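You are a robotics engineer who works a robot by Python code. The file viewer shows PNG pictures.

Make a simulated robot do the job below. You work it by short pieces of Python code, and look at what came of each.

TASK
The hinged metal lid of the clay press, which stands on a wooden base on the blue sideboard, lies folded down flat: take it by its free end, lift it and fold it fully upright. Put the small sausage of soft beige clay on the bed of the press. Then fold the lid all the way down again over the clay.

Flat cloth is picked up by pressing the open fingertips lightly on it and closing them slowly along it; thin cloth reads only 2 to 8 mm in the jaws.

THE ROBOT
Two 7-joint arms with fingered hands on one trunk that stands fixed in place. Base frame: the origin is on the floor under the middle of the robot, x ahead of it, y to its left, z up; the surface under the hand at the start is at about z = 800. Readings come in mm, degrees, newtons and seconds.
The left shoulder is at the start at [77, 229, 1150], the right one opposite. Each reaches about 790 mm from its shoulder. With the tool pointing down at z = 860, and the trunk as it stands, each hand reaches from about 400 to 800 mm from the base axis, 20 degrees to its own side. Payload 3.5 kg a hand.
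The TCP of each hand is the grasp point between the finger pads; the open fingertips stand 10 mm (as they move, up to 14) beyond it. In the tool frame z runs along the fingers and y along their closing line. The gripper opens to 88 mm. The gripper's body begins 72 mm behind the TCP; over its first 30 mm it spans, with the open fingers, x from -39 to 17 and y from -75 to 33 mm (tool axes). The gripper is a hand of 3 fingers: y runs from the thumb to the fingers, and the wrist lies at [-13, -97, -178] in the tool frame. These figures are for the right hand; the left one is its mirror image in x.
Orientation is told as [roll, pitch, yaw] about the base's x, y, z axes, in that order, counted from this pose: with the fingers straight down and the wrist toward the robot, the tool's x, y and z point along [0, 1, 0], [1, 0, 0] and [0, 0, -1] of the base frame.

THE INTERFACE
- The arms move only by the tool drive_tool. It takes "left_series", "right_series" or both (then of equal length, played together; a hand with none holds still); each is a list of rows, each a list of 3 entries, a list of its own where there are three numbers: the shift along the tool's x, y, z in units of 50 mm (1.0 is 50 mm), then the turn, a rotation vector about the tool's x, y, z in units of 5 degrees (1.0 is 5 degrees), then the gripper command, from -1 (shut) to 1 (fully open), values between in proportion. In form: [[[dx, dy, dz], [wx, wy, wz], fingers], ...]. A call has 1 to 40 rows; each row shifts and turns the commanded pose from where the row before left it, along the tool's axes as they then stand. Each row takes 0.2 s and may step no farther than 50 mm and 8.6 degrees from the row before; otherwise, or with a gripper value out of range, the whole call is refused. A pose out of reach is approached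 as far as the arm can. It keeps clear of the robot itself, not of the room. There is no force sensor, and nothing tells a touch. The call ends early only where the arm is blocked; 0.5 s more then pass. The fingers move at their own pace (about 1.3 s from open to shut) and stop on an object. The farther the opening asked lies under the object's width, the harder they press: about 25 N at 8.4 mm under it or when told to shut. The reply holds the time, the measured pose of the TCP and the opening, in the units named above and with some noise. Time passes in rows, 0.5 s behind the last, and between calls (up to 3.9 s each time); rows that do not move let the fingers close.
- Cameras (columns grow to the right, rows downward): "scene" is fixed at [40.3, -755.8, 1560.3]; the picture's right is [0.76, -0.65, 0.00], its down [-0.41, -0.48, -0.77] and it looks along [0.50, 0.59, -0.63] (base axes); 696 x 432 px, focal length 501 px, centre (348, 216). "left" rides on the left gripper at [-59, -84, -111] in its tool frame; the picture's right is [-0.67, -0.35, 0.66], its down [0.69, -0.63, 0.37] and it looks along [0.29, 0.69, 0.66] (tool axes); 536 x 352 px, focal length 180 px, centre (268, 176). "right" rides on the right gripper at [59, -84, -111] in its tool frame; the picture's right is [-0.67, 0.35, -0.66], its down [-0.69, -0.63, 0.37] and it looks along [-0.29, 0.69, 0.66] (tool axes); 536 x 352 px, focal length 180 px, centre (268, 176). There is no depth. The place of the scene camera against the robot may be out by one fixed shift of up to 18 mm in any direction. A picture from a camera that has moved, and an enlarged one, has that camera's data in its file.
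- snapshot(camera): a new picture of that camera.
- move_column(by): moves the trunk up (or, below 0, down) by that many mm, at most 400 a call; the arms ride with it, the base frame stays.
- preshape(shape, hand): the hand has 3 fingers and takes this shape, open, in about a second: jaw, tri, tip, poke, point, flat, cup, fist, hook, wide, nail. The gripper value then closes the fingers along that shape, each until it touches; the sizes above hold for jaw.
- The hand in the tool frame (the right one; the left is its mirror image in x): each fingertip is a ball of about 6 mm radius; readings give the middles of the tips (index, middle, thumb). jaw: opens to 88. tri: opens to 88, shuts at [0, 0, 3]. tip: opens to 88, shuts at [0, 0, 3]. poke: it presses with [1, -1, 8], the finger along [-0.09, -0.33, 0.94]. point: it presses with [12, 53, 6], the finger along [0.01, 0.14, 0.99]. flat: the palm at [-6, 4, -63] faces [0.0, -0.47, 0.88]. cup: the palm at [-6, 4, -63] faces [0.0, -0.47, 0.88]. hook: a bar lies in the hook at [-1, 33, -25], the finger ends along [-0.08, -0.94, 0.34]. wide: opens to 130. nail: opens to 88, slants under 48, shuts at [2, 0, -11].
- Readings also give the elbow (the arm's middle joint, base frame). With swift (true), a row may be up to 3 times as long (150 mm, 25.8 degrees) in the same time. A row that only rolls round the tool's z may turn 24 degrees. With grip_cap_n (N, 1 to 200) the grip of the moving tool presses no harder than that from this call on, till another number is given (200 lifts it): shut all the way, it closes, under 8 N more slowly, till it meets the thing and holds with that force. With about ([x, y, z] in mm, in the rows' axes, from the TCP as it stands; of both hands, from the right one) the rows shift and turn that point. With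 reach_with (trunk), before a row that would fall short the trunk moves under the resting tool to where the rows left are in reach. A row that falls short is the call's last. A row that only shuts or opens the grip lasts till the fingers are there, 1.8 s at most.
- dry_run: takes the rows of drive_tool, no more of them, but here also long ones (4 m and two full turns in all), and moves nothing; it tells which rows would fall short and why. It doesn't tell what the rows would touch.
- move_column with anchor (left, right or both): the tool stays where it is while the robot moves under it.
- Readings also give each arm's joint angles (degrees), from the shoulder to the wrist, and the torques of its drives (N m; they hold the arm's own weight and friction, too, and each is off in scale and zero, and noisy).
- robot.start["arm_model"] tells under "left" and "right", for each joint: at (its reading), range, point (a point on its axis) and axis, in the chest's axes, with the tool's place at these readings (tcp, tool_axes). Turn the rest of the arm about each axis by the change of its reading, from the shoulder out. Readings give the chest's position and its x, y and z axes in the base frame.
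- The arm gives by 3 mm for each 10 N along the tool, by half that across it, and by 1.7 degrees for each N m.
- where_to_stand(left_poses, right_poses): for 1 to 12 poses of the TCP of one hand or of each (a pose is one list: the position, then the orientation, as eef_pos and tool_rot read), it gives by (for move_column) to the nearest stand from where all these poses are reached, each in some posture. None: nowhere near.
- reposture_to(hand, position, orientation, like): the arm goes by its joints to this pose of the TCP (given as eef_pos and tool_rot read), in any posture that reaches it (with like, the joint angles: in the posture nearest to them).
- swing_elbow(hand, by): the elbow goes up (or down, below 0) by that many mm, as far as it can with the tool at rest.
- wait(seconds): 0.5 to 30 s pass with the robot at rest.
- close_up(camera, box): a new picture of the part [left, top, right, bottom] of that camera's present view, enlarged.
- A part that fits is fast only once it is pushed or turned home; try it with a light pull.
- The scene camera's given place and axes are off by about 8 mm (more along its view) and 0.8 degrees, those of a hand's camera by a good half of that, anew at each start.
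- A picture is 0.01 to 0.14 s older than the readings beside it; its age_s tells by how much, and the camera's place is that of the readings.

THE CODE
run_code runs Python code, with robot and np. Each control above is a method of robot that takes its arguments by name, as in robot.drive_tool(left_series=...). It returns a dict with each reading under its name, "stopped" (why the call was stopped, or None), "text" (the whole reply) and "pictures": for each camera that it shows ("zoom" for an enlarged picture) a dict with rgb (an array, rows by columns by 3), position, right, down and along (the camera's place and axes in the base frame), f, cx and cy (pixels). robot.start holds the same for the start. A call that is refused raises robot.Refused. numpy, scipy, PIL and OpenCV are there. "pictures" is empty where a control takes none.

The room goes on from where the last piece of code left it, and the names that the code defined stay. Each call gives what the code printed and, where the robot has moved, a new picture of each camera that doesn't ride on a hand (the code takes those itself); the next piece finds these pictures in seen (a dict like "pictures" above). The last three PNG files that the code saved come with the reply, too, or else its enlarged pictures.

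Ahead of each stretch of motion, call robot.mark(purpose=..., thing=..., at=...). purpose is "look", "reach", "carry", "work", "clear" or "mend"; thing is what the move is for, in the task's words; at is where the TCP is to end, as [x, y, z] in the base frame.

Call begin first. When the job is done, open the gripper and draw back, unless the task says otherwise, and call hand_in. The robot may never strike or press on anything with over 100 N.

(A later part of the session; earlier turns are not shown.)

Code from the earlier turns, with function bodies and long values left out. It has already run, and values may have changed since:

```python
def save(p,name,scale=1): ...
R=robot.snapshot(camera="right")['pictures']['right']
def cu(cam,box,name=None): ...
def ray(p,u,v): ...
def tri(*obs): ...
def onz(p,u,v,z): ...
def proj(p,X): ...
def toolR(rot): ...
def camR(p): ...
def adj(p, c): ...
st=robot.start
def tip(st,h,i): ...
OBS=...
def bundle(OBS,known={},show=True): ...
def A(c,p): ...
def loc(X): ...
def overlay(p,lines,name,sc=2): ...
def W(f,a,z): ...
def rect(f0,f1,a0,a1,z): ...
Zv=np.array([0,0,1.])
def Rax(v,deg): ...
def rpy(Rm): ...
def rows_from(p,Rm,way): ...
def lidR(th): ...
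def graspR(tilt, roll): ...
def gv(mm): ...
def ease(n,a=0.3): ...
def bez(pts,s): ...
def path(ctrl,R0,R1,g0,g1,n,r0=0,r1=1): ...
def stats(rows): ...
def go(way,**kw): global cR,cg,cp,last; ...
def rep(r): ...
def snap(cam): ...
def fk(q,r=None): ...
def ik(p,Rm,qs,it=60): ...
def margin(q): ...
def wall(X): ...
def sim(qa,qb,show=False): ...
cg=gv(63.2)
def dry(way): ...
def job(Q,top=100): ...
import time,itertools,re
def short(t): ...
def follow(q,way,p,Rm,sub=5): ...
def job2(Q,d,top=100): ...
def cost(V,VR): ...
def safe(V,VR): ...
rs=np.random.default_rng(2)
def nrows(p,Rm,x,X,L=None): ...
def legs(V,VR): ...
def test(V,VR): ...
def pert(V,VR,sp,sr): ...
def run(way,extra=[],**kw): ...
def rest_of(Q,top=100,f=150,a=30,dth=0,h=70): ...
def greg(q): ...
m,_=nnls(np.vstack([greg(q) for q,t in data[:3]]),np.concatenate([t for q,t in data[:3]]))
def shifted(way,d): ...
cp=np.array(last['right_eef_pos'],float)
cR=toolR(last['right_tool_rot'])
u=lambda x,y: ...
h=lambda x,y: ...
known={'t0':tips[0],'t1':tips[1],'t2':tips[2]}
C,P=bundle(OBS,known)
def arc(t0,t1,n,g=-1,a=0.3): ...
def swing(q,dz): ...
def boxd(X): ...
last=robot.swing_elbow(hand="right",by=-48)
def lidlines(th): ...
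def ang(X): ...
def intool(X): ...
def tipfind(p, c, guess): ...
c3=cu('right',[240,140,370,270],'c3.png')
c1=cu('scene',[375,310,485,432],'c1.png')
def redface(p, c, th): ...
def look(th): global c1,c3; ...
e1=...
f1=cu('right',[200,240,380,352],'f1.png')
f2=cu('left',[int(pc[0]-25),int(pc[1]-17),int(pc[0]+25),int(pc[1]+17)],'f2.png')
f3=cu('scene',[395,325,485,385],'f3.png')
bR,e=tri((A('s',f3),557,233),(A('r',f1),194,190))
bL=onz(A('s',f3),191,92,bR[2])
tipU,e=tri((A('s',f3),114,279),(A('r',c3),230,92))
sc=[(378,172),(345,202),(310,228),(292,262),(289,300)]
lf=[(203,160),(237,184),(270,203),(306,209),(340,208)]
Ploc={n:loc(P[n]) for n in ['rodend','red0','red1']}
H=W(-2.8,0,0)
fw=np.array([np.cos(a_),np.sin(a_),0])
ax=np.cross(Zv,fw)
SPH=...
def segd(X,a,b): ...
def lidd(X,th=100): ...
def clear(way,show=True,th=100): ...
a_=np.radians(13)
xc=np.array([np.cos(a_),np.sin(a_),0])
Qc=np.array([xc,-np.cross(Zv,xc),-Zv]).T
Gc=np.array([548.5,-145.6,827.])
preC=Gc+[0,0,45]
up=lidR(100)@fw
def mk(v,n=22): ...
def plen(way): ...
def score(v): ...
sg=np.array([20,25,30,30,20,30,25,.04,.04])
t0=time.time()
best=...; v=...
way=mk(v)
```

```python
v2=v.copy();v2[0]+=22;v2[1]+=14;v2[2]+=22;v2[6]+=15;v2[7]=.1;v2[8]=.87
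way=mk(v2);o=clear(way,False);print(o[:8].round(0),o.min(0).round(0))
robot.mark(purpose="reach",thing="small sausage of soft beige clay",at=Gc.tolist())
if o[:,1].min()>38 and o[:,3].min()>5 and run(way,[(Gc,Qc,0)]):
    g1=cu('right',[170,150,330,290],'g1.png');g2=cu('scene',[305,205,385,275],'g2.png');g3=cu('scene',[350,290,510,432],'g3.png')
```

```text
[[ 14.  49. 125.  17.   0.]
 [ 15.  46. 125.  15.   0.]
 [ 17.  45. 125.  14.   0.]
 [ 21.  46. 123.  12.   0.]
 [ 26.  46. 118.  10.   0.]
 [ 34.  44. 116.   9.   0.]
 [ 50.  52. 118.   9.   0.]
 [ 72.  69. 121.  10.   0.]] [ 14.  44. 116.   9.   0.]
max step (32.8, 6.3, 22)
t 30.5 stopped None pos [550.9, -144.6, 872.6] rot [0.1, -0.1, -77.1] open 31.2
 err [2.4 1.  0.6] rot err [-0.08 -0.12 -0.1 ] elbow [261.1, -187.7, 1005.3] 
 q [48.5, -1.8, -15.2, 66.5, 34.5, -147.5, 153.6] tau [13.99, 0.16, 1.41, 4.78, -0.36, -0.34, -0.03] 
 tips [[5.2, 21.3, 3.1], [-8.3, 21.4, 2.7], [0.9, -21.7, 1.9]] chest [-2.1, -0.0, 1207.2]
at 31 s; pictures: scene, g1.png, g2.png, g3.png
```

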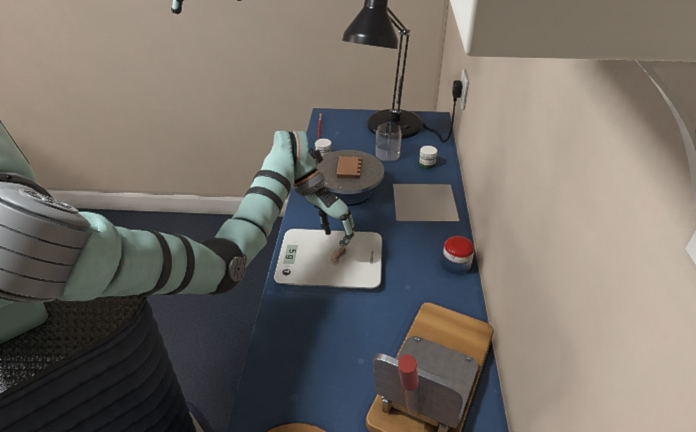

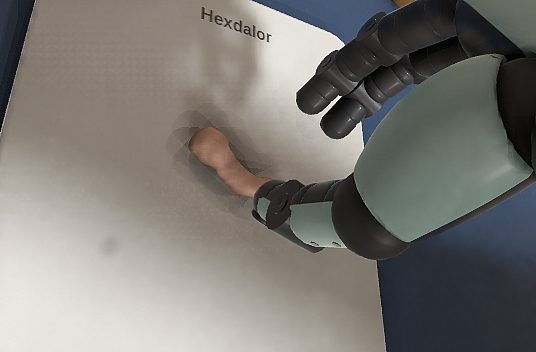

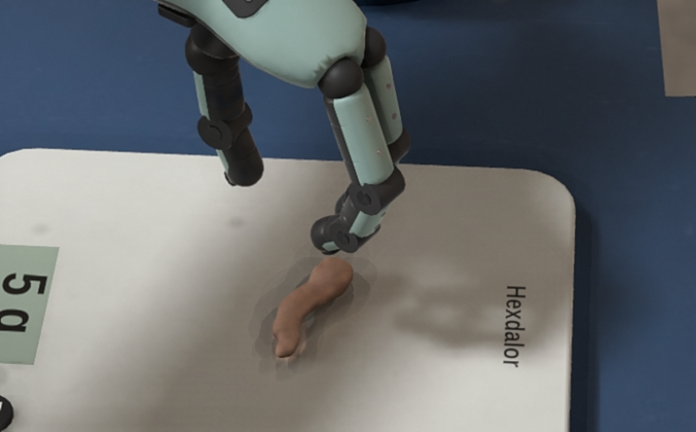

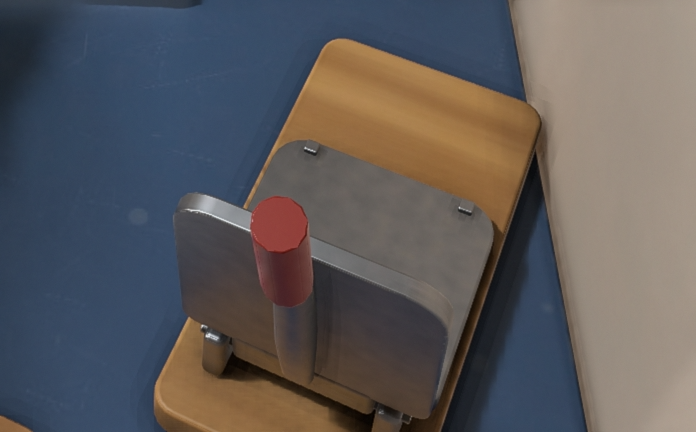

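```python
print('spot',tri((A('s',e1),194,70),(A('l',f2),87,278),(A('r',g1),109,246)),tri((A('s',e1),194,70),(A('r',g1),109,246)))
print('head',tri((A('s',e1),378,172),(A('l',f2),203,160),(A('r',g1),209,146)),tri((A('s',e1),378,172),(A('r',g1),209,146)))
for uv in [(209,146),(226,164),(243,182)]:print(onz(A('r',g1),*uv,822))
tips=[tip(last,'right',i) for i in range(3)]
print([proj(A('s',g2),t).round(0) for t in tips],'seen middle (326,236) thumb (245,169)',[proj(A('r',g1),t).round(0) for t in tips],'seen (311,100),(336,124)')
print(tri((A('s',g2),326,236),(A('r',g1),336,124)),tips[1])
```

```text
spot (array([557.5, -95.4, 817.2]), [1.4, 1.2, 2.6]) (array([557.8, -95.9, 817.6]), [2.0, 2.0])
head (array([ 561.9, -144.8,  823.6]), [1.4, 1.6, 2.8]) (array([ 562.2, -145.7,  824. ]), [2.0, 2.0])
[ 563.5 -148.2  822. ]
[ 553.  -149.6  822. ]
[ 542.3 -151.   822. ]
[array([369., 207.]), array([346., 228.]), array([262., 162.])] seen middle (326,236) thumb (245,169) [array([307.,  96.]), array([331., 119.]), array([267., 197.])] seen (311,100),(336,124)
(array([ 542.6, -166.7,  869.6]), [2.6, 2.6]) [ 547.59269075 -167.31639697  869.92287205]
at 31 s; pictures: none, as the robot has not moved
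```

```python
Rs=toolR(st['right_tool_rot']);camoff=Rs.T@(R['position']-np.array(st['right_eef_pos']));camrot=Rs.T@camR(R)
def toolpose(p):
    U,_,Vt=np.linalg.svd(camR(p)@camrot.T);X=U@Vt;return p['position']-X@camoff,X
print(camoff,toolpose(g1)[0],rpy(toolpose(g1)[1]))
g1=cu('right',[190,165,310,250],'g1.png');print(toolpose(g1)[0],rpy(toolpose(g1)[1]),g1['age_s'])
g4=cu('right',[60,60,330,352],'g4.png')
g2=cu('scene',[315,215,375,270],'g2.png')
```

```text
[  58.19391114  -83.99412741 -111.05217362] [ 549.12064526 -144.74711054  872.4639735 ] [  0.17625654   0.00365588 -77.00184708]
[ 549.12064526 -144.74711054  872.4639735 ] [  0.17625654   0.00365588 -77.00184708] 0.044
at 31 s; pictures: g1.png, g4.png, g2.png
```

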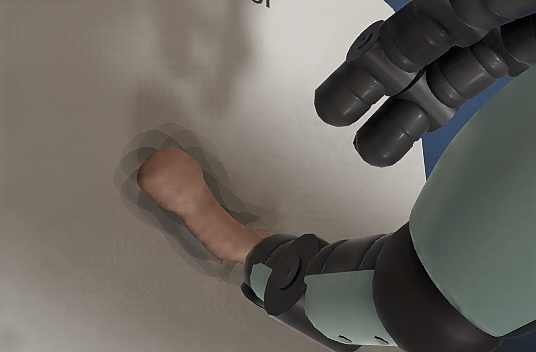

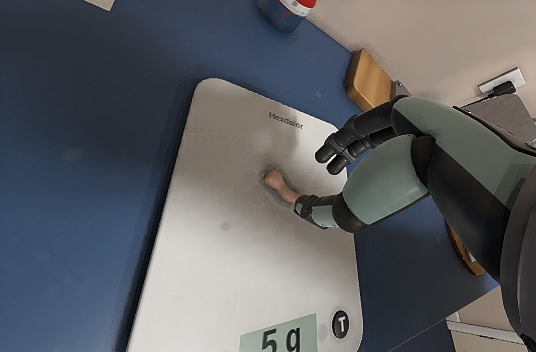

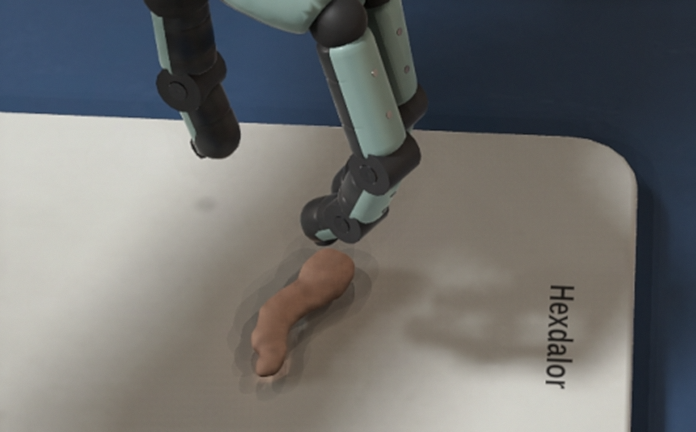

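```python
tp=(np.array(last['right_eef_pos'])+toolpose(g1)[0]+cp)/3;tR=toolpose(g1)[1]
for i in range(3):known['u%d'%i]=tp+tR@np.array(last['right_fingertips'][i])
OBS['u0']=[('r',g1,337,104)];OBS['u1']=[('r',g1,380,141),('s',g2,323,219)];OBS['u2']=[('s',g2,219,137)]
OBS['sp1']+=[('r',g4,225.5,226),('s',g2,205,205),('s',e1,194,70),('l',f2,87,278)]
OBS['T'].append(('r',g4,341,324));OBS['d2'].append(('r',g4,241,335));OBS['d3'].append(('r',g4,316,313))
OBS['head']=[('s',e1,378,172),('l',f2,203,160),('r',g1,170,179)]
OBS['bR']=[('s',f3,557,233),('r',f1,194,190)]
C_old=C;C,P2=bundle(OBS,known)
for uv in [(170,179),(200,212),(228,241)]:print(onz(A('r',g1),*uv,P2['sp1'][2]+5.3))
for b in lf:print(onz(A('l',f2),*b,P2['sp1'][2]+5.3))
```

```text
s [  7.38 -10.32   3.4    0.23   0.62   0.71]
r [-2.39 -0.54 -3.14  0.26  0.09 -0.37]
l [ 3.74 -2.98  4.75  0.32 -0.09  0.25]
d1 [486.8 -50.1 820. ] [(-0.6, -0.1), (0.7, -0.1), (0.1, 0.5)]
d2 [504.5 -66.2 820.5] [(0.6, -0.3), (0.1, 0.8), (0.2, -0.4), (-0.0, 0.9)]
d3 [ 462.4 -108.6  820. ] [(-0.9, -0.3), (0.5, 0.2), (-0.1, 0.4), (-0.1, -0.5)]
d4 [445.3 -92.2 820.7] [(-0.3, -0.0), (0.1, 0.1), (-0.1, -0.2)]
T [ 435.7 -117.7  820.9] [(-0.2, 0.2), (0.4, -0.4), (0.4, -0.2), (-0.1, 0.4)]
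p1 [ 742.5 -135.7  801.7] [(-0.1, 0.0), (-0.2, 0.3), (-0.3, -0.4)]
p2 [ 854.3 -235.6  801.5] [(0.1, 0.2), (-1.0, -0.0), (-0.4, -1.1)]
p3 [ 957.5 -123.8  799.8] [(-0.0, 0.4), (-0.0, -0.6), (0.0, -0.4)]
sp1 [560.4 -97.9 819.5] [(-0.4, 0.2), (0.2, 0.7), (-0.1, -0.2), (0.4, 1.1), (0.3, -0.6), (0.1, 0.3), (-0.3, 0.0)]
sp2 [ 607.7 -301.   801. ] [(0.7, 0.3), (-1.1, -0.7), (0.2, -0.7), (-0.2, -0.0)]
sp3 [ 415.5 -370.3  802.4] [(-0.7, 0.3), (0.8, -0.4)]
clay_a [ 564.5 -145.6  823.6] [(0.3, 0.2), (-0.5, -0.4), (0.2, -0.3)]
clay_b [ 529.4 -162.4  823.7] [(-0.2, -0.2), (-0.3, 0.9), (-0.6, -0.7)]
rodend [ 417.4 -505.9  856.3] [(1.1, 0.0), (-0.8, -1.6), (1.7, 3.7)]
red0 [ 554.1 -445.9  872.8] [(-0.0, -0.2), (-0.9, -0.1), (-1.1, -1.3), (0.9, 3.8)]
red1 [ 620.2 -416.7  882.6] [(-0.9, 0.6), (-0.5, -0.9), (0.1, -0.4)]
pinL [ 376.1 -463.1  847.3] [(-0.0, 0.0), (0.0, -0.0)]
t0 [ 611.8 -443.1  932.5] [(0.2, -0.3), (0.4, 4.0)]
t1 [ 597.8 -447.4  936.2] [(3.0, 1.9), (0.7, -1.5), (1.0, 1.6)]
t2 [ 577.5 -387.1  920.3] [(-4.1, 0.6)]
box [ 254.5 -747.8  820. ] [(-0.3, 0.2), (0.1, -0.1)]
u0 [ 559.4 -164.6  869.3] [(0.2, -2.1)]
u1 [ 546.2 -167.7  869.6] [(-2.2, -0.5), (3.5, 1.0)]
u2 [ 545.5 -123.6  870.5] [(-1.3, -0.8)]
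head [ 564.7 -146.7  824.7] [(0.3, -0.4), (0.6, -0.2), (-0.3, 0.5)]
bR [ 538.7 -505.9  843.1] [(-0.0, 0.3), (-0.8, -0.0)]
[ 564.7 -146.8  824.8]
[ 553.6 -147.9  824.8]
[ 543.2 -149.3  824.8]
[ 564.8 -146.5  824.8]
[ 553.1 -147.7  824.8]
[ 543.  -149.7  824.8]
[ 535.6 -155.   824.8]
[ 530.2 -161.2  824.8]
at 31 s; pictures: none, as the robot has not moved
```

```python
Gc=np.array([551.0,-148.2,828.5])
robot.mark(purpose="reach",thing="small sausage of soft beige clay",at=Gc.tolist())
if run(path([cp,Gc+[0,0,20],Gc],cR,Qc,gv(30),gv(26),5)):
    g1=cu('right',[200,150,320,260],'g1.png');g2=cu('scene',[275,225,375,285],'g2.png');g5=cu('scene',[320,235,360,270],'g5.png')
    print(toolpose(g1)[0])
```

```text
max step (10.9, 0.0, 5)
t 31.9 stopped None pos [552.2, -146.6, 828.5] rot [0.1, -0.2, -77.1] open 25.9
 err [1.2 1.6 0. ] rot err [-0.17 -0.14 -0.1 ] elbow [265.6, -198.8, 1002.7] 
 q [48.7, 1.5, -22.5, 59.3, 34.6, -135.9, 152.9] tau [13.23, 0.61, 1.92, 4.89, -0.37, -0.28, -0.06] 
 tips [[5.3, 17.6, 2.7], [-9.0, 19.1, 3.1], [-0.2, -20.2, 3.5]] chest [-2.1, -0.2, 1207.6]
[ 552.32894288 -146.84310955  829.09490823]
at 32 s; pictures: scene, g1.png, g2.png, g5.png
```

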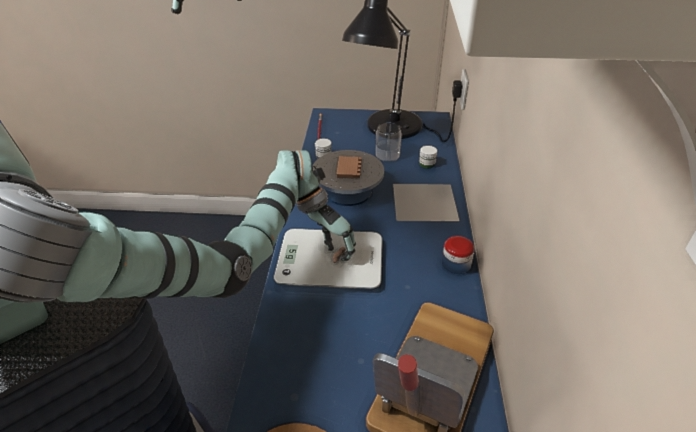

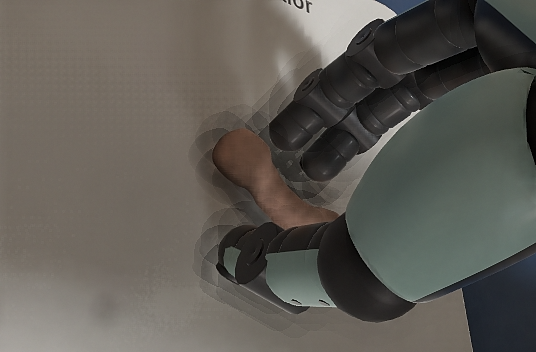

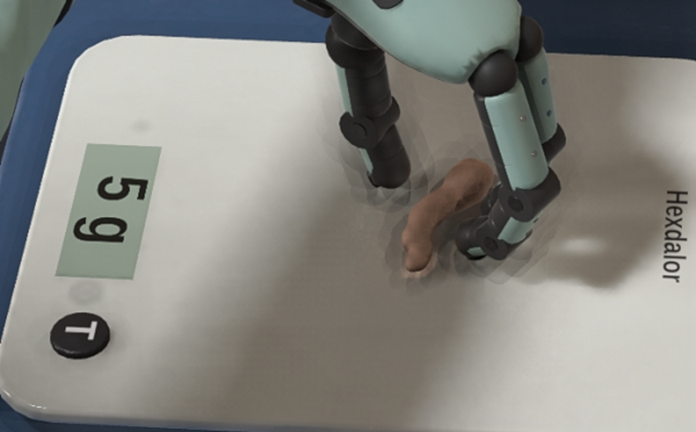

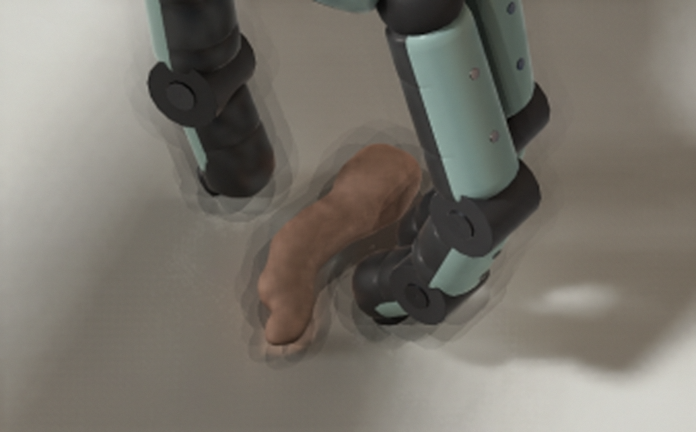

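```python
print('middle',tri((A('s',g5),388,289),(A('r',g1),320,163)),tip(last,'right',1))
print('thumb',tri((A('s',g5),241,165),(A('r',g1),245,250)),tip(last,'right',2))
print('head',tri((A('s',g5),383,180),(A('r',g1),242,157)))
print('mid',tri((A('s',g5),305,240),(A('r',g1),290,211)))
print('spot',tri((A('s',e1),194,70),(A('r',g1),108,307)))
for uv in [(242,157),(266,188),(290,211),(320,222)]:print(intool(onz(A('r',g1),*uv,824.5)))
```

```text
middle (array([ 547.9, -168.7,  825.3]), [0.2, 0.2]) [ 547.69891585 -167.23646681  825.45098719]
thumb (array([ 548.6, -128.7,  826. ]), [0.5, 0.5]) [ 547.50410544 -126.96514014  824.92916643]
head (array([ 565.6, -146.6,  824.5]), [0.2, 0.2])
mid (array([ 545.5, -149.2,  824.4]), [0.1, 0.1])
spot (array([561.3, -97.7, 819. ]), [0.6, 0.6])
[13.2  3.1  4. ]
[2.7 1.1 4. ]
[-7.  1.  4.]
[-17.4   5.4   4. ]
at 32 s; pictures: none, as the robot has not moved
```

```python
Gc=cp+Qc[:,1]*1.2
if run([(Gc,Qc,gv(18)),(Gc,Qc,gv(11)),(Gc,Qc,gv(6)),(Gc,Qc,gv(6)),(Gc,Qc,gv(6))],grip_cap_n=3):
    g1=cu('right',[200,150,320,260],'g1.png');g2=cu('scene',[275,225,375,285],'g2.png');g5=cu('scene',[320,235,360,270],'g5.png')
```

```text
max step (1.2, 0.0, 5)
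t 33.9 stopped None pos [551.9, -146.8, 828.1] rot [0.1, -0.1, -77.1] open 10.8
 err [ 0.6  2.6 -0.4] rot err [-0.08 -0.12 -0.1 ] elbow [266.7, -202.2, 1001.9] 
 q [48.7, 1.6, -22.4, 59.3, 34.6, -135.8, 152.7] tau [13.66, 0.23, 1.85, 4.69, -0.39, -0.34, -0.01] 
 tips [[5.7, 10.0, 2.7], [-8.9, 10.3, 3.2], [0.3, -9.1, 2.7]] chest [-2.1, -0.1, 1207.6]
at 34 s; pictures: scene, g1.png, g2.png, g5.png
```

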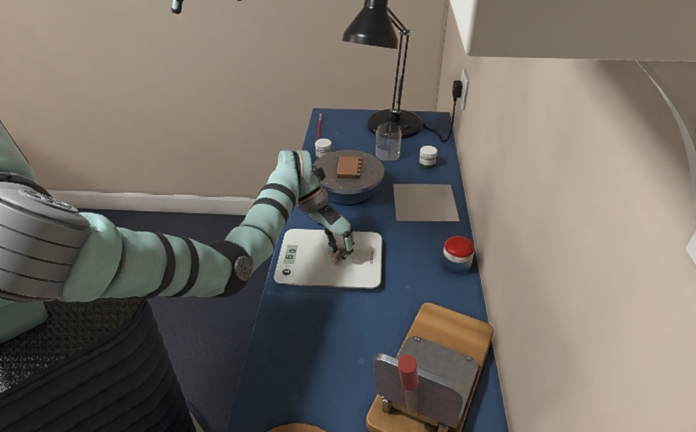

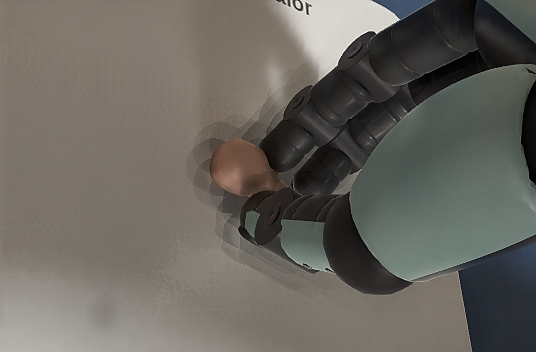

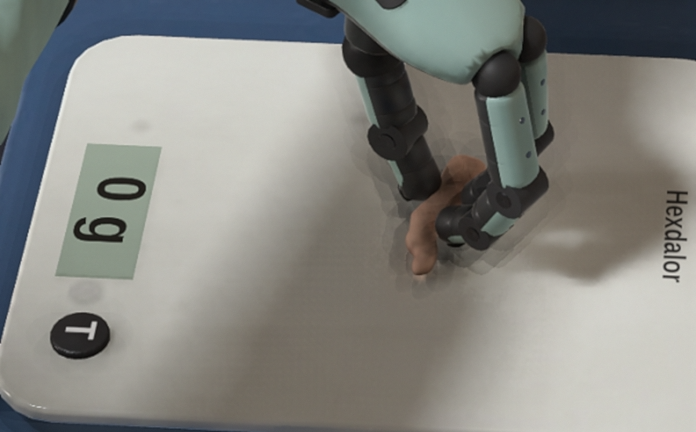

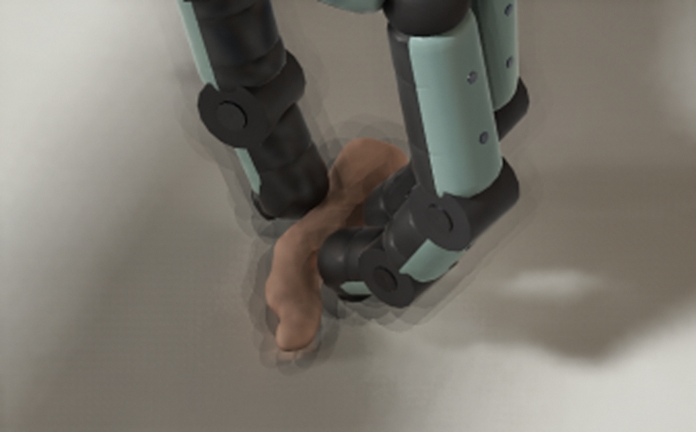

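```python
Bp=W(77,0,0);Bp[2]=867
way=path([cp,cp+[0,0,85],Bp+[10,25,75],Bp],cR,Qc,gv(6),gv(6),17)
o=clear(way,False);print(o.min(0).round(0),o[-1].round(0),[w[0].round(0).tolist() for w in way[:4]])
robot.mark(purpose="carry",thing="small sausage of soft beige clay",at=[Bp[0],Bp[1],847.])
if o[:,0].min()>20 and o[:,1].min()>40 and run(way,[(Bp-[0,0,22],Qc,gv(6))]):
    g1=cu('right',[200,150,320,260],'g1.png');g4=cu('right',[130,100,400,352],'g4.png');g2=cu('scene',[375,300,495,410],'g2.png')
```

```text
[ 29. 114.  66.   9.   0.] [ 29. 114.  66.  40.   0.] [[551.0, -150.0, 833.0], [550.0, -154.0, 845.0], [547.0, -166.0, 861.0], [542.0, -187.0, 875.0]]
max step (29.4, 0.0, 17)
t 38.5 stopped None pos [467.0, -485.0, 869.4] rot [0.1, 0.0, -77.1] open 10.4
 err [0.1 1.8 2.4] rot err [ 0.02 -0.1  -0.1 ] elbow [153.1, -403.2, 979.8] 
 q [20.8, 35.1, 2.2, 93.2, 42.8, -126.3, 118.0] tau [9.64, 7.32, 3.78, 4.09, -0.34, -0.12, -0.01] 
 tips [[5.7, 10.0, 2.7], [-9.5, 10.2, 3.2], [0.3, -9.1, 2.7]] chest [-3.4, -1.7, 1207.1]
at 38 s; pictures: scene, g1.png, g4.png, g2.png
```

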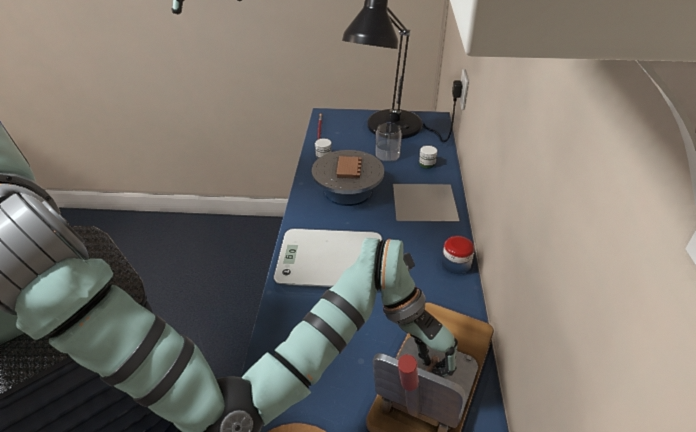

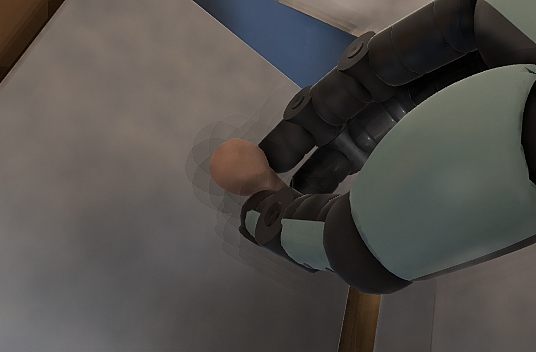

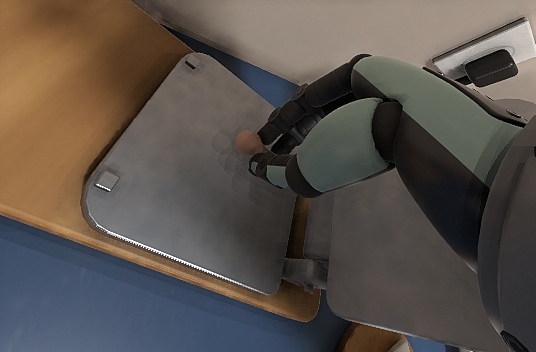

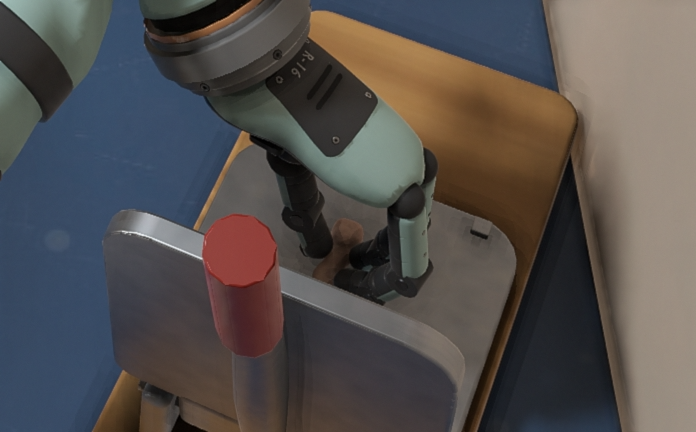

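```python
k1=cu('right',[190,215,250,255],'k1.png');k2=cu('right',[250,130,310,170],'k2.png');k3=cu('scene',[455,345,485,370],'k3.png')
print(toolpose(k1)[0])
print('bL',tri((A('s',f3),191,92),(A('r',g4),108,179)),'bR',tri((A('s',f3),557,233),(A('r',g4),194,61)))
```

```text
[ 467.40078671 -482.80006991  868.97829903]
bL (array([ 508.7, -419.1,  837. ]), [1.0, 1.0]) bR (array([ 543. , -504.4,  838.4]), [0.9, 0.9])
at 38 s; pictures: k1.png, k2.png, k3.png
```

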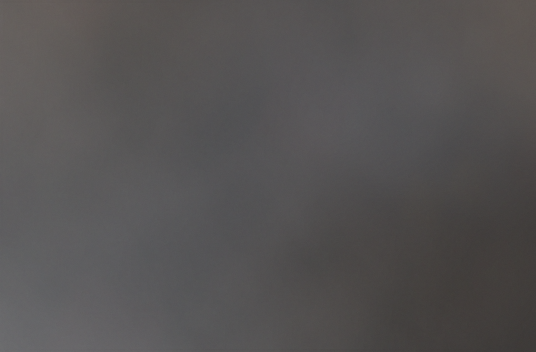

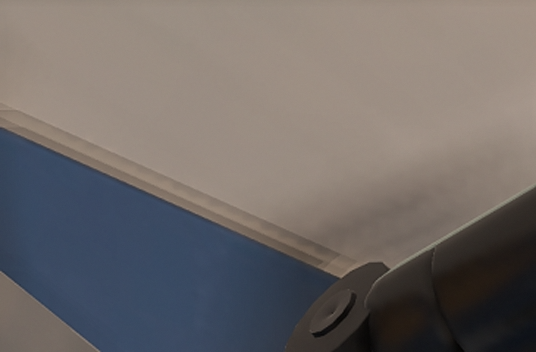

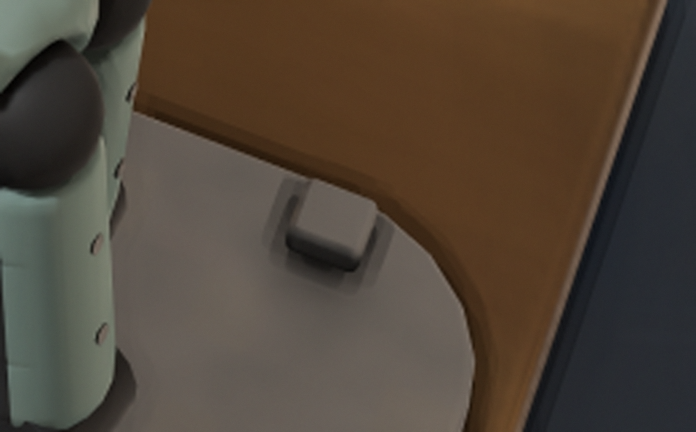

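```python
k1=cu('right',[130,205,190,250],'k1.png');k2=cu('right',[190,125,240,165],'k2.png');k4=cu('scene',[420,335,465,372],'k4.png')
print('head',tri((A('s',g2),347,234),(A('r',g1),238,166)),tip(last,'right',2),tri((A('s',g2),317,243),(A('r',g1),266,213)))
```

```text
head (array([ 479.4, -479.1,  864.5]), [0.7, 0.7]) [ 465.26544531 -476.06164616  866.70052771] (array([ 465.7, -475.1,  866.9]), [1.2, 1.2])
at 38 s; pictures: k1.png, k2.png, k4.png
```

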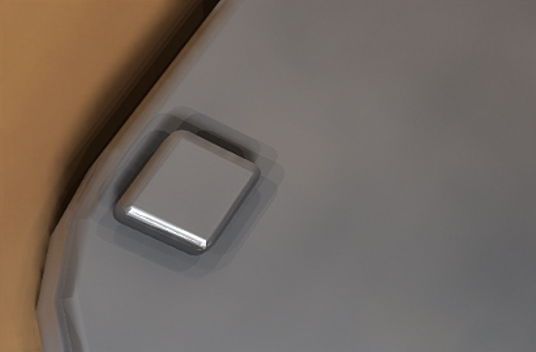

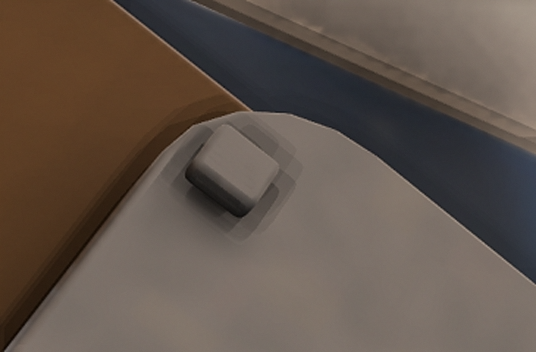

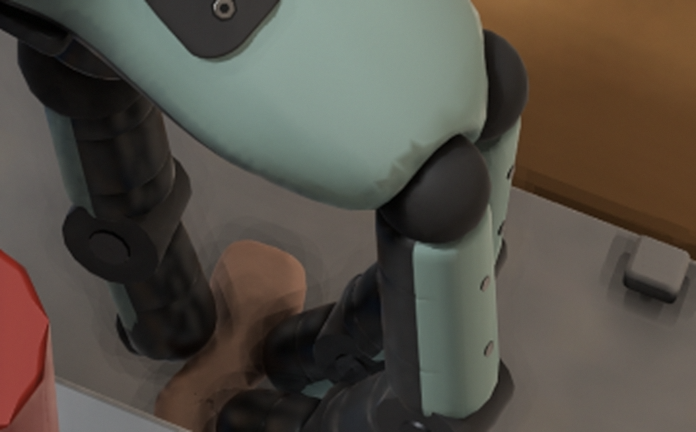

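```python
print(tri((A('s',f3),191,92),(A('r',k1),190,188)),tri((A('s',k3),333,215),(A('r',k2),235,163)))
Bq=Bp.copy();Bq[2]=843.3
if run(path([cp,Bq],cR,Qc,gv(6),gv(6),5)):
    g1=cu('right',[200,150,320,260],'g1.png');k4=cu('scene',[415,335,475,385],'k4.png')
    print('tau res',(np.array(last['right_joint torques'])-greg(last['right_joint angles'])@m).round(2))
```

```text
(array([ 508.5, -418.9,  836.8]), [0.7, 0.7]) (array([ 543.5, -504.3,  837.7]), [1.0, 1.0])
max step (5.9, 0.0, 5)
t 40.0 stopped None pos [468.9, -486.1, 844.8] rot [0.1, 0.0, -77.1] open 10.4
 err [2.  0.7 1.5] rot err [ 0.02 -0.1  -0.1 ] elbow [149.6, -406.6, 977.8] 
 q [20.1, 35.5, -0.3, 90.0, 40.0, -120.3, 117.2] tau [9.76, 8.09, 3.53, 4.0, -0.42, -0.13, -0.06] 
 tips [[5.7, 10.0, 2.7], [-9.5, 10.2, 3.2], [0.3, -9.1, 2.7]] chest [-3.4, -1.7, 1207.1]
tau res [ 0.58  0.64 -0.08 -0.29 -0.16 -0.04 -0.07]
at 40 s; pictures: scene, g1.png, k4.png
```

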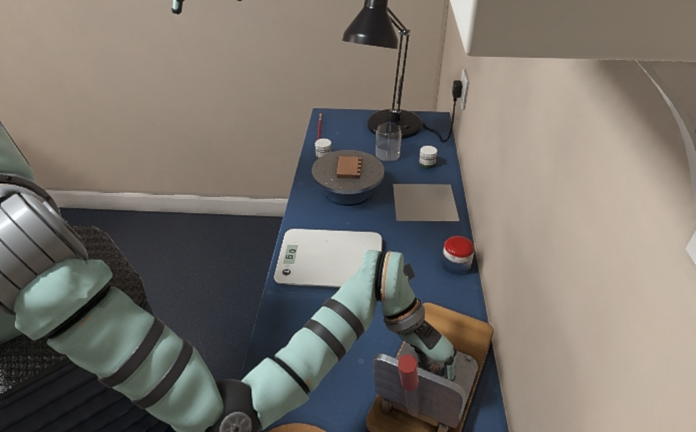

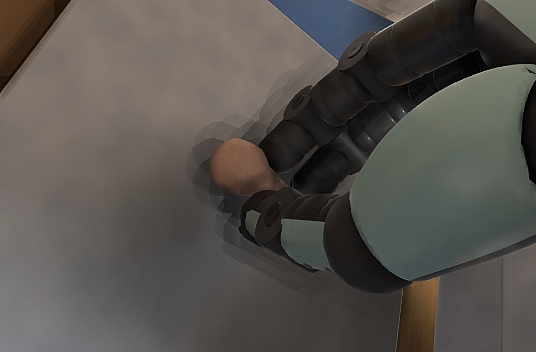

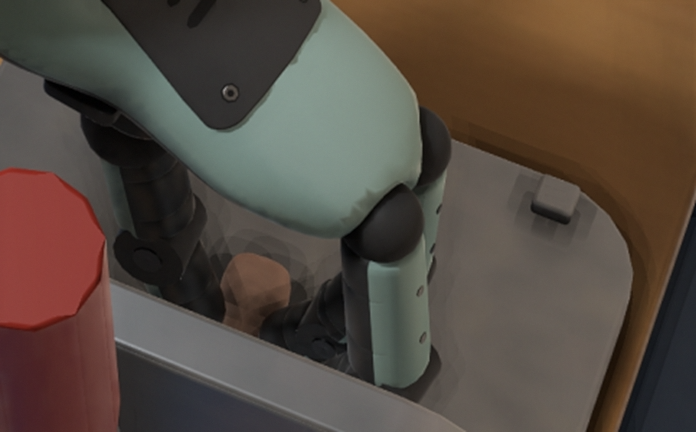

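```python
B2=cp-[0,0,1.6]
run([(B2,Qc,gv(6)),(B2,Qc,gv(18)),(B2,Qc,gv(28)),(B2,Qc,gv(28))],grip_cap_n=20)
robot.mark(purpose="clear",thing="small sausage of soft beige clay",at=(B2+[0,0,40]).tolist())
if run(path([cp,B2+[0,0,40]+fw*4],cR,Qc,gv(28),gv(40),4)):
    g1=cu('right',[170,150,320,290],'g1.png');k4=cu('scene',[400,325,485,395],'k4.png')
```

```text
max step (1.6, 0.0, 4)
t 41.8 stopped None pos [467.8, -486.4, 843.8] rot [0.1, 0.0, -77.1] open 26.2
 err [0.9 0.4 2.1] rot err [ 0.02 -0.1  -0.1 ] elbow [149.6, -406.6, 977.8] 
 q [20.0, 35.5, -0.4, 89.8, 39.8, -119.9, 117.1] tau [8.68, 7.51, 3.58, 3.72, -0.42, -0.08, -0.02] 
 tips [[4.8, 16.8, 2.5], [-9.4, 17.5, 2.2], [0.5, -13.4, 0.8]] chest [-3.5, -1.6, 1207.1]
max step (12.5, 0.0, 4)
t 43.1 stopped None pos [471.4, -483.8, 883.0] rot [0.2, 0.0, -77.1] open 39.4
 err [0.8 1.4 1.3] rot err [ 0.04 -0.19 -0.1 ] elbow [159.0, -403.0, 979.4] 
 q [22.4, 34.7, 3.5, 93.8, 44.1, -129.5, 118.1] tau [9.97, 7.18, 3.39, 4.01, -0.43, -0.15, -0.01] 
 tips [[4.7, 25.0, 3.1], [-9.0, 26.2, 3.6], [-0.9, -26.1, 2.1]] chest [-3.3, -1.6, 1207.1]
at 43 s; pictures: scene, g1.png, k4.png
```

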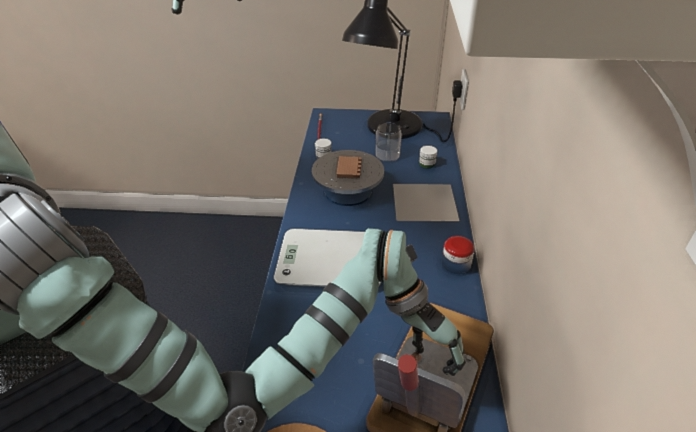

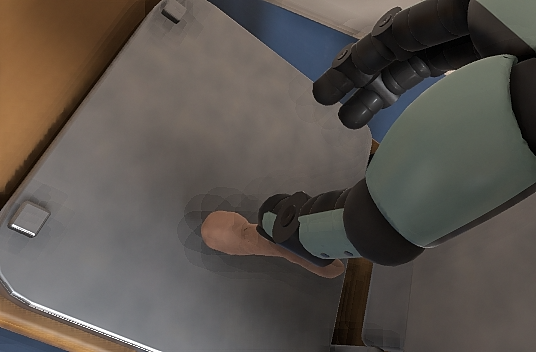

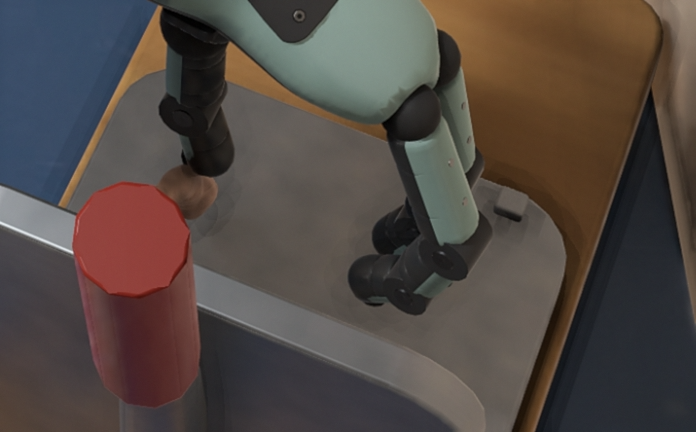

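```python
X,e=tri((A('s',k4),187,192),(A('r',g1),224,231));print(X,e,intool(X),loc(X))
g1=cu('right',[205,205,295,275],'g1.png');k4=cu('scene',[395,330,445,375],'k4.png')
Lc=snap('left');save(Lc,'l.png',2);print(proj(A('l',Lc),X))
```

```text
[ 467.5 -452.5  856.7] [2.3, 2.3] [  3.1 -31.4  26.3] [90.9 31.3 11.8]
[531.4791955  124.32932075]
at 45 s; pictures: g1.png, k4.png, l.png
```

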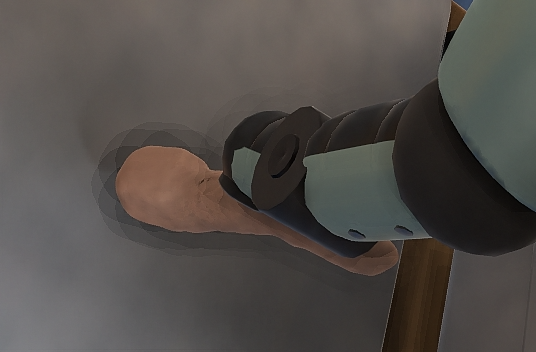

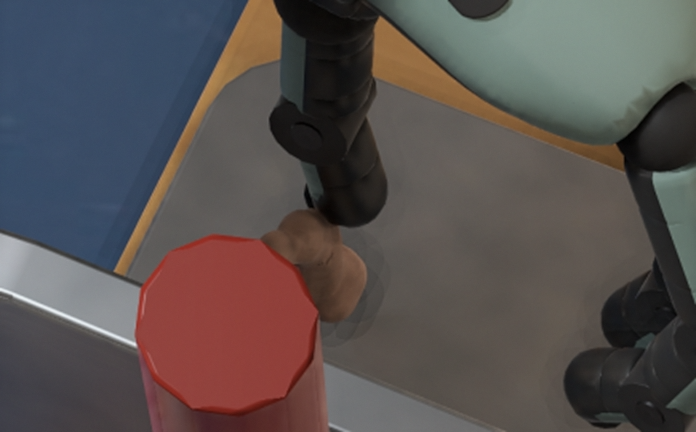

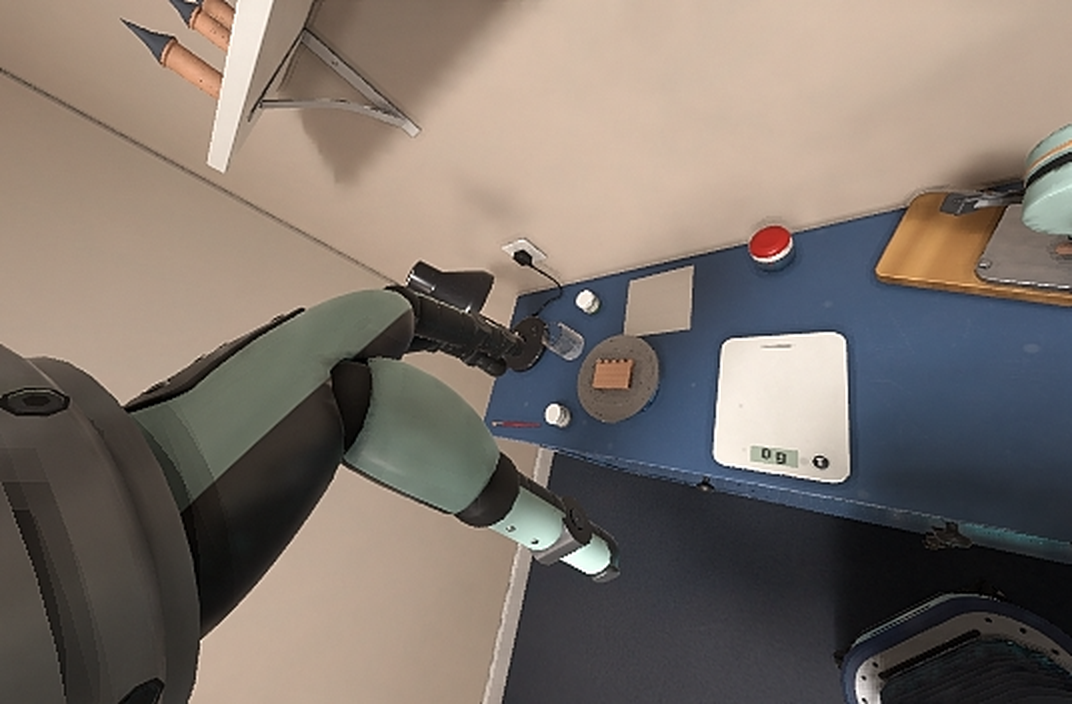

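```python
for nm,uv in (('upper',(305,235)),('lower',(338,283))):
    for n2,uv2 in (('head',(160,187)),('mid',(260,218)),('tail',(375,257))):
        X,e=tri((A('s',k4),*uv),(A('r',g1),*uv2));print(nm,n2,X,e,intool(X))
g1b=cu('right',[195,200,305,290],'g1.png');k4b=cu('scene',[400,338,440,372],'k4.png');k5=cu('left',[500,105,536,140],'k5.png')
print(toolpose(g1b)[0])
```

```text
upper head [ 467.3 -451.   859.8] [2.8, 2.8] [  3.2 -32.9  23.2]
upper mid [ 457.7 -455.5  873.3] [0.7, 0.7] [ -7.1 -30.6   9.7]
upper tail [ 447.4 -460.   887.8] [1.9, 1.9] [-18.1 -28.6  -4.9]
lower head [ 466.7 -456.7  852.3] [0.2, 0.2] [  1.4 -27.5  30.7]
lower mid [ 456.6 -461.3  866.8] [2.0, 2.0] [ -9.5 -25.2  16.2]
lower tail [ 445.7 -465.9  882.4] [4.6, 4.6] [-21.1 -23.2   0.5]
[ 471.8722261  -483.3712758   883.36339545]
at 45 s; pictures: g1.png, k4.png, k5.png
```

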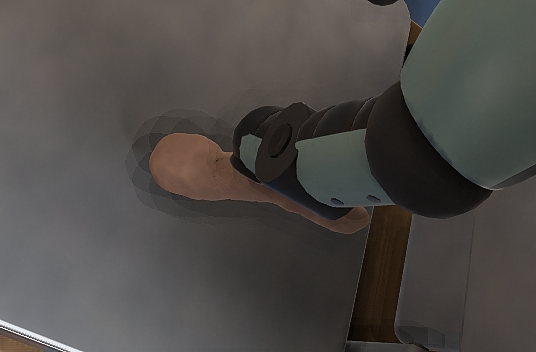

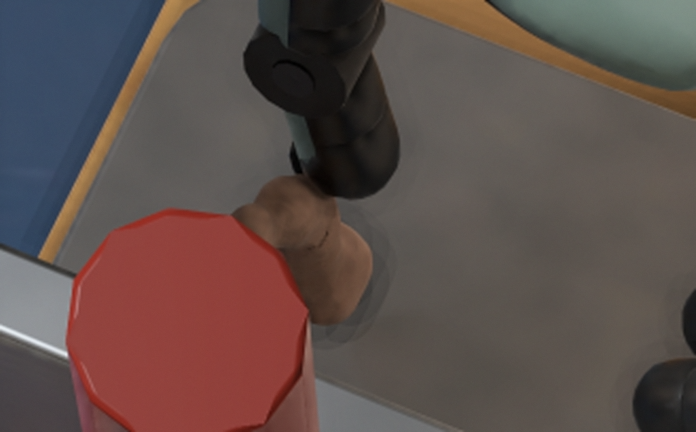

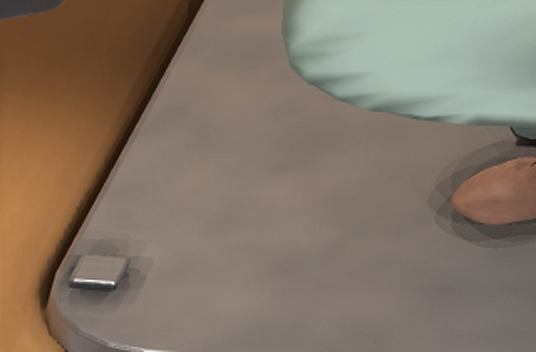

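```python
print(loc(tip(last,'right',2)))
T1=cp-ax*25-fw*7;T1[2]=850.0
way=path([cp,cp-ax*20,T1+[0,0,12]+fw*5,T1],cR,Qc,cg,cg,7)
o=clear(way,False);print(o.min(0).round(0))
robot.mark(purpose="mend",thing="small sausage of soft beige clay",at=T1.tolist())
if o[:,0].min()>12 and o[:,2].min()>25 and run(way):
    g1=cu('right',[195,185,305,290],'g1.png');k4=cu('scene',[400,335,470,395],'k4.png');k5=cu('left',[500,105,536,140],'k5.png')
```

```text
[85.9 26.8 36. ]
[  9. 120.  43.  37.   0.]
at 45 s; pictures: none, as the robot has not moved
```

```python
Qd=Rax(ax,5)@Qc
T1=cp-ax*24-fw*4;T1[2]=850.0
way=path([cp,cp-ax*20,T1+[0,0,12]+fw*3,T1],cR,Qd,cg,cg,7)
o=clear(way,False);print(o.min(0).round(0),[round(lidd(T1+Qd@s[:3])-s[3]) for s in SPH],(T1+Qd@np.array(last['right_fingertips'][2])).round(1))
if o[:,0].min()>15 and o[:,2].min()>25 and run(way):
    g1=cu('right',[195,185,305,290],'g1.png');k4=cu('scene',[400,335,470,395],'k4.png');k5=cu('left',[500,105,536,140],'k5.png')
```

```text
[ 19. 134.  42.  37.   0.] [68, 54, 74, 69, 50, 82, 62, 75, 56, 76, 79, 67, 61, 65, 63, 63, 150] [ 469.3 -483.7  847.6]
max step (8.1, 0.9, 7)
t 46.7 stopped None pos [476.8, -507.3, 852.0] rot [-4.6, -1.1, -77.2] open 39.7
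 err [0.5 1.6 2. ] rot err [-0.16 -0.37 -0.23] elbow [169.6, -408.8, 988.6] 
 q [24.4, 37.1, -1.1, 83.3, 40.2, -121.4, 114.2] tau [9.42, 8.55, 3.89, 4.33, -0.38, -0.14, -0.02] 
 tips [[4.7, 25.0, 3.1], [-9.0, 26.2, 3.6], [-0.9, -26.1, 2.1]] chest [-3.3, -1.8, 1207.1]
at 47 s; pictures: scene, g1.png, k4.png, k5.png
```

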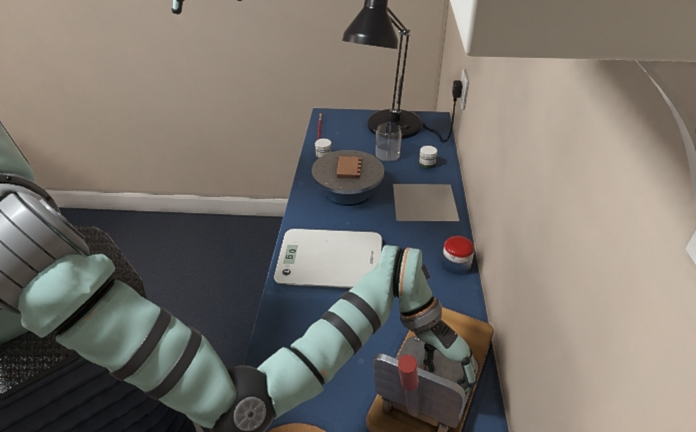

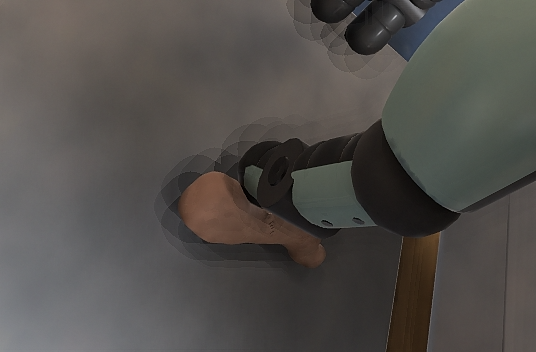

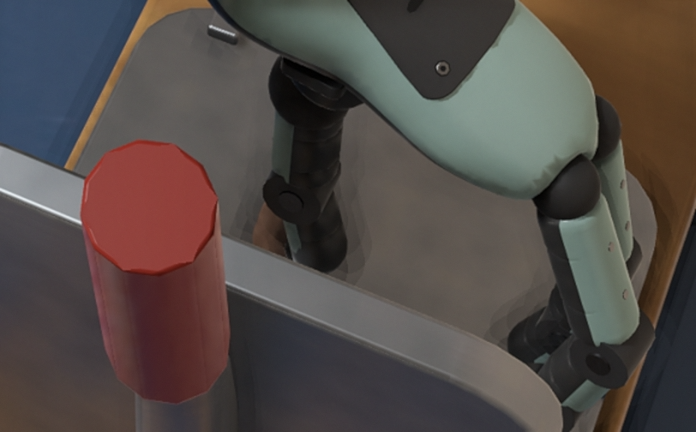

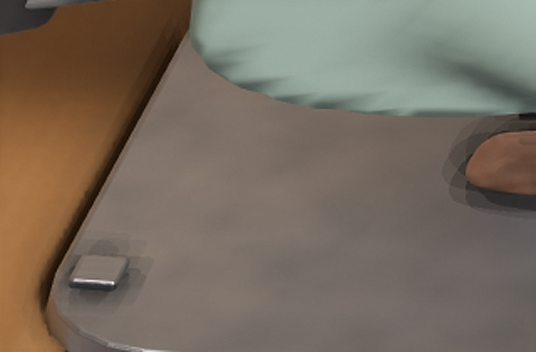

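```python
tb=tip(last,'right',2);print('thumb',tb,loc(tb),proj(A('r',g1),tb))
print(tri((A('r',g1),212,207),(A('l',k5),503,163)))
for uv,z in [((212,207),842),((262,222),840),((285,236),840),((308,254),839)]:
    X=onz(A('r',g1),*uv,z);print(X,loc(X),intool(X))
g1=cu('right',[215,220,275,275],'g1.png');k4=cu('scene',[415,350,445,376],'k4.png')
```

```text
thumb [ 469.98820582 -482.12719125  849.4782626 ] [81.6  3.1  4.6] [273.65890279 175.39460748]
(array([ 474.3, -468.2,  843.7]), [0.7, 0.7])
[ 473.3 -469.9  842. ] [89.4 13.1 -2.9] [  5.6 -37.4   8.9]
[ 460.2 -479.   840. ] [73.8  9.8 -4.9] [ -9.  -31.5  12.2]
[ 453.  -481.9  840. ] [66.1  9.9 -4.9] [-16.6 -30.3  12.8]
[ 444.1 -485.   839. ] [56.7 10.5 -5.9] [-25.9 -29.2  14.6]
at 47 s; pictures: g1.png, k4.png
```

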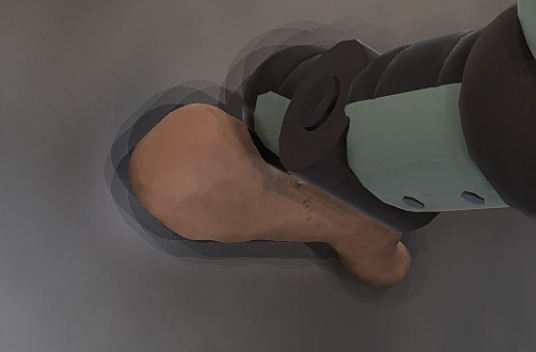

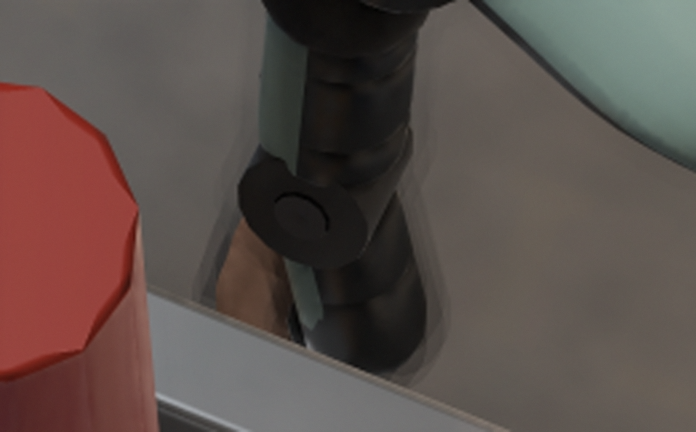

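```python
T2=cp-ax*9+fw*2
robot.mark(purpose="mend",thing="small sausage of soft beige clay",at=T2.tolist())
if run(path([cp,T2],cR,cR,cg,cg,3)):
    g1=cu('right',[195,185,305,290],'g1.png');k4=cu('scene',[400,335,470,395],'k4.png');k5=cu('left',[500,105,536,140],'k5.png')
```

```text
max step (3.6, 0.0, 3)
t 47.7 stopped None pos [482.2, -514.7, 852.6] rot [-4.6, -1.0, -77.0] open 39.7
 err [0.6 1.7 2.6] rot err [-0.06 -0.35 -0.03] elbow [173.3, -411.6, 993.7] 
 q [25.6, 38.1, -1.3, 81.0, 40.0, -119.6, 112.8] tau [10.25, 8.54, 3.95, 4.06, -0.39, -0.15, -0.04] 
 tips [[4.7, 25.0, 3.1], [-9.0, 26.2, 3.6], [-0.9, -26.1, 2.1]] chest [-3.2, -1.8, 1207.1]
at 48 s; pictures: scene, g1.png, k4.png, k5.png
```

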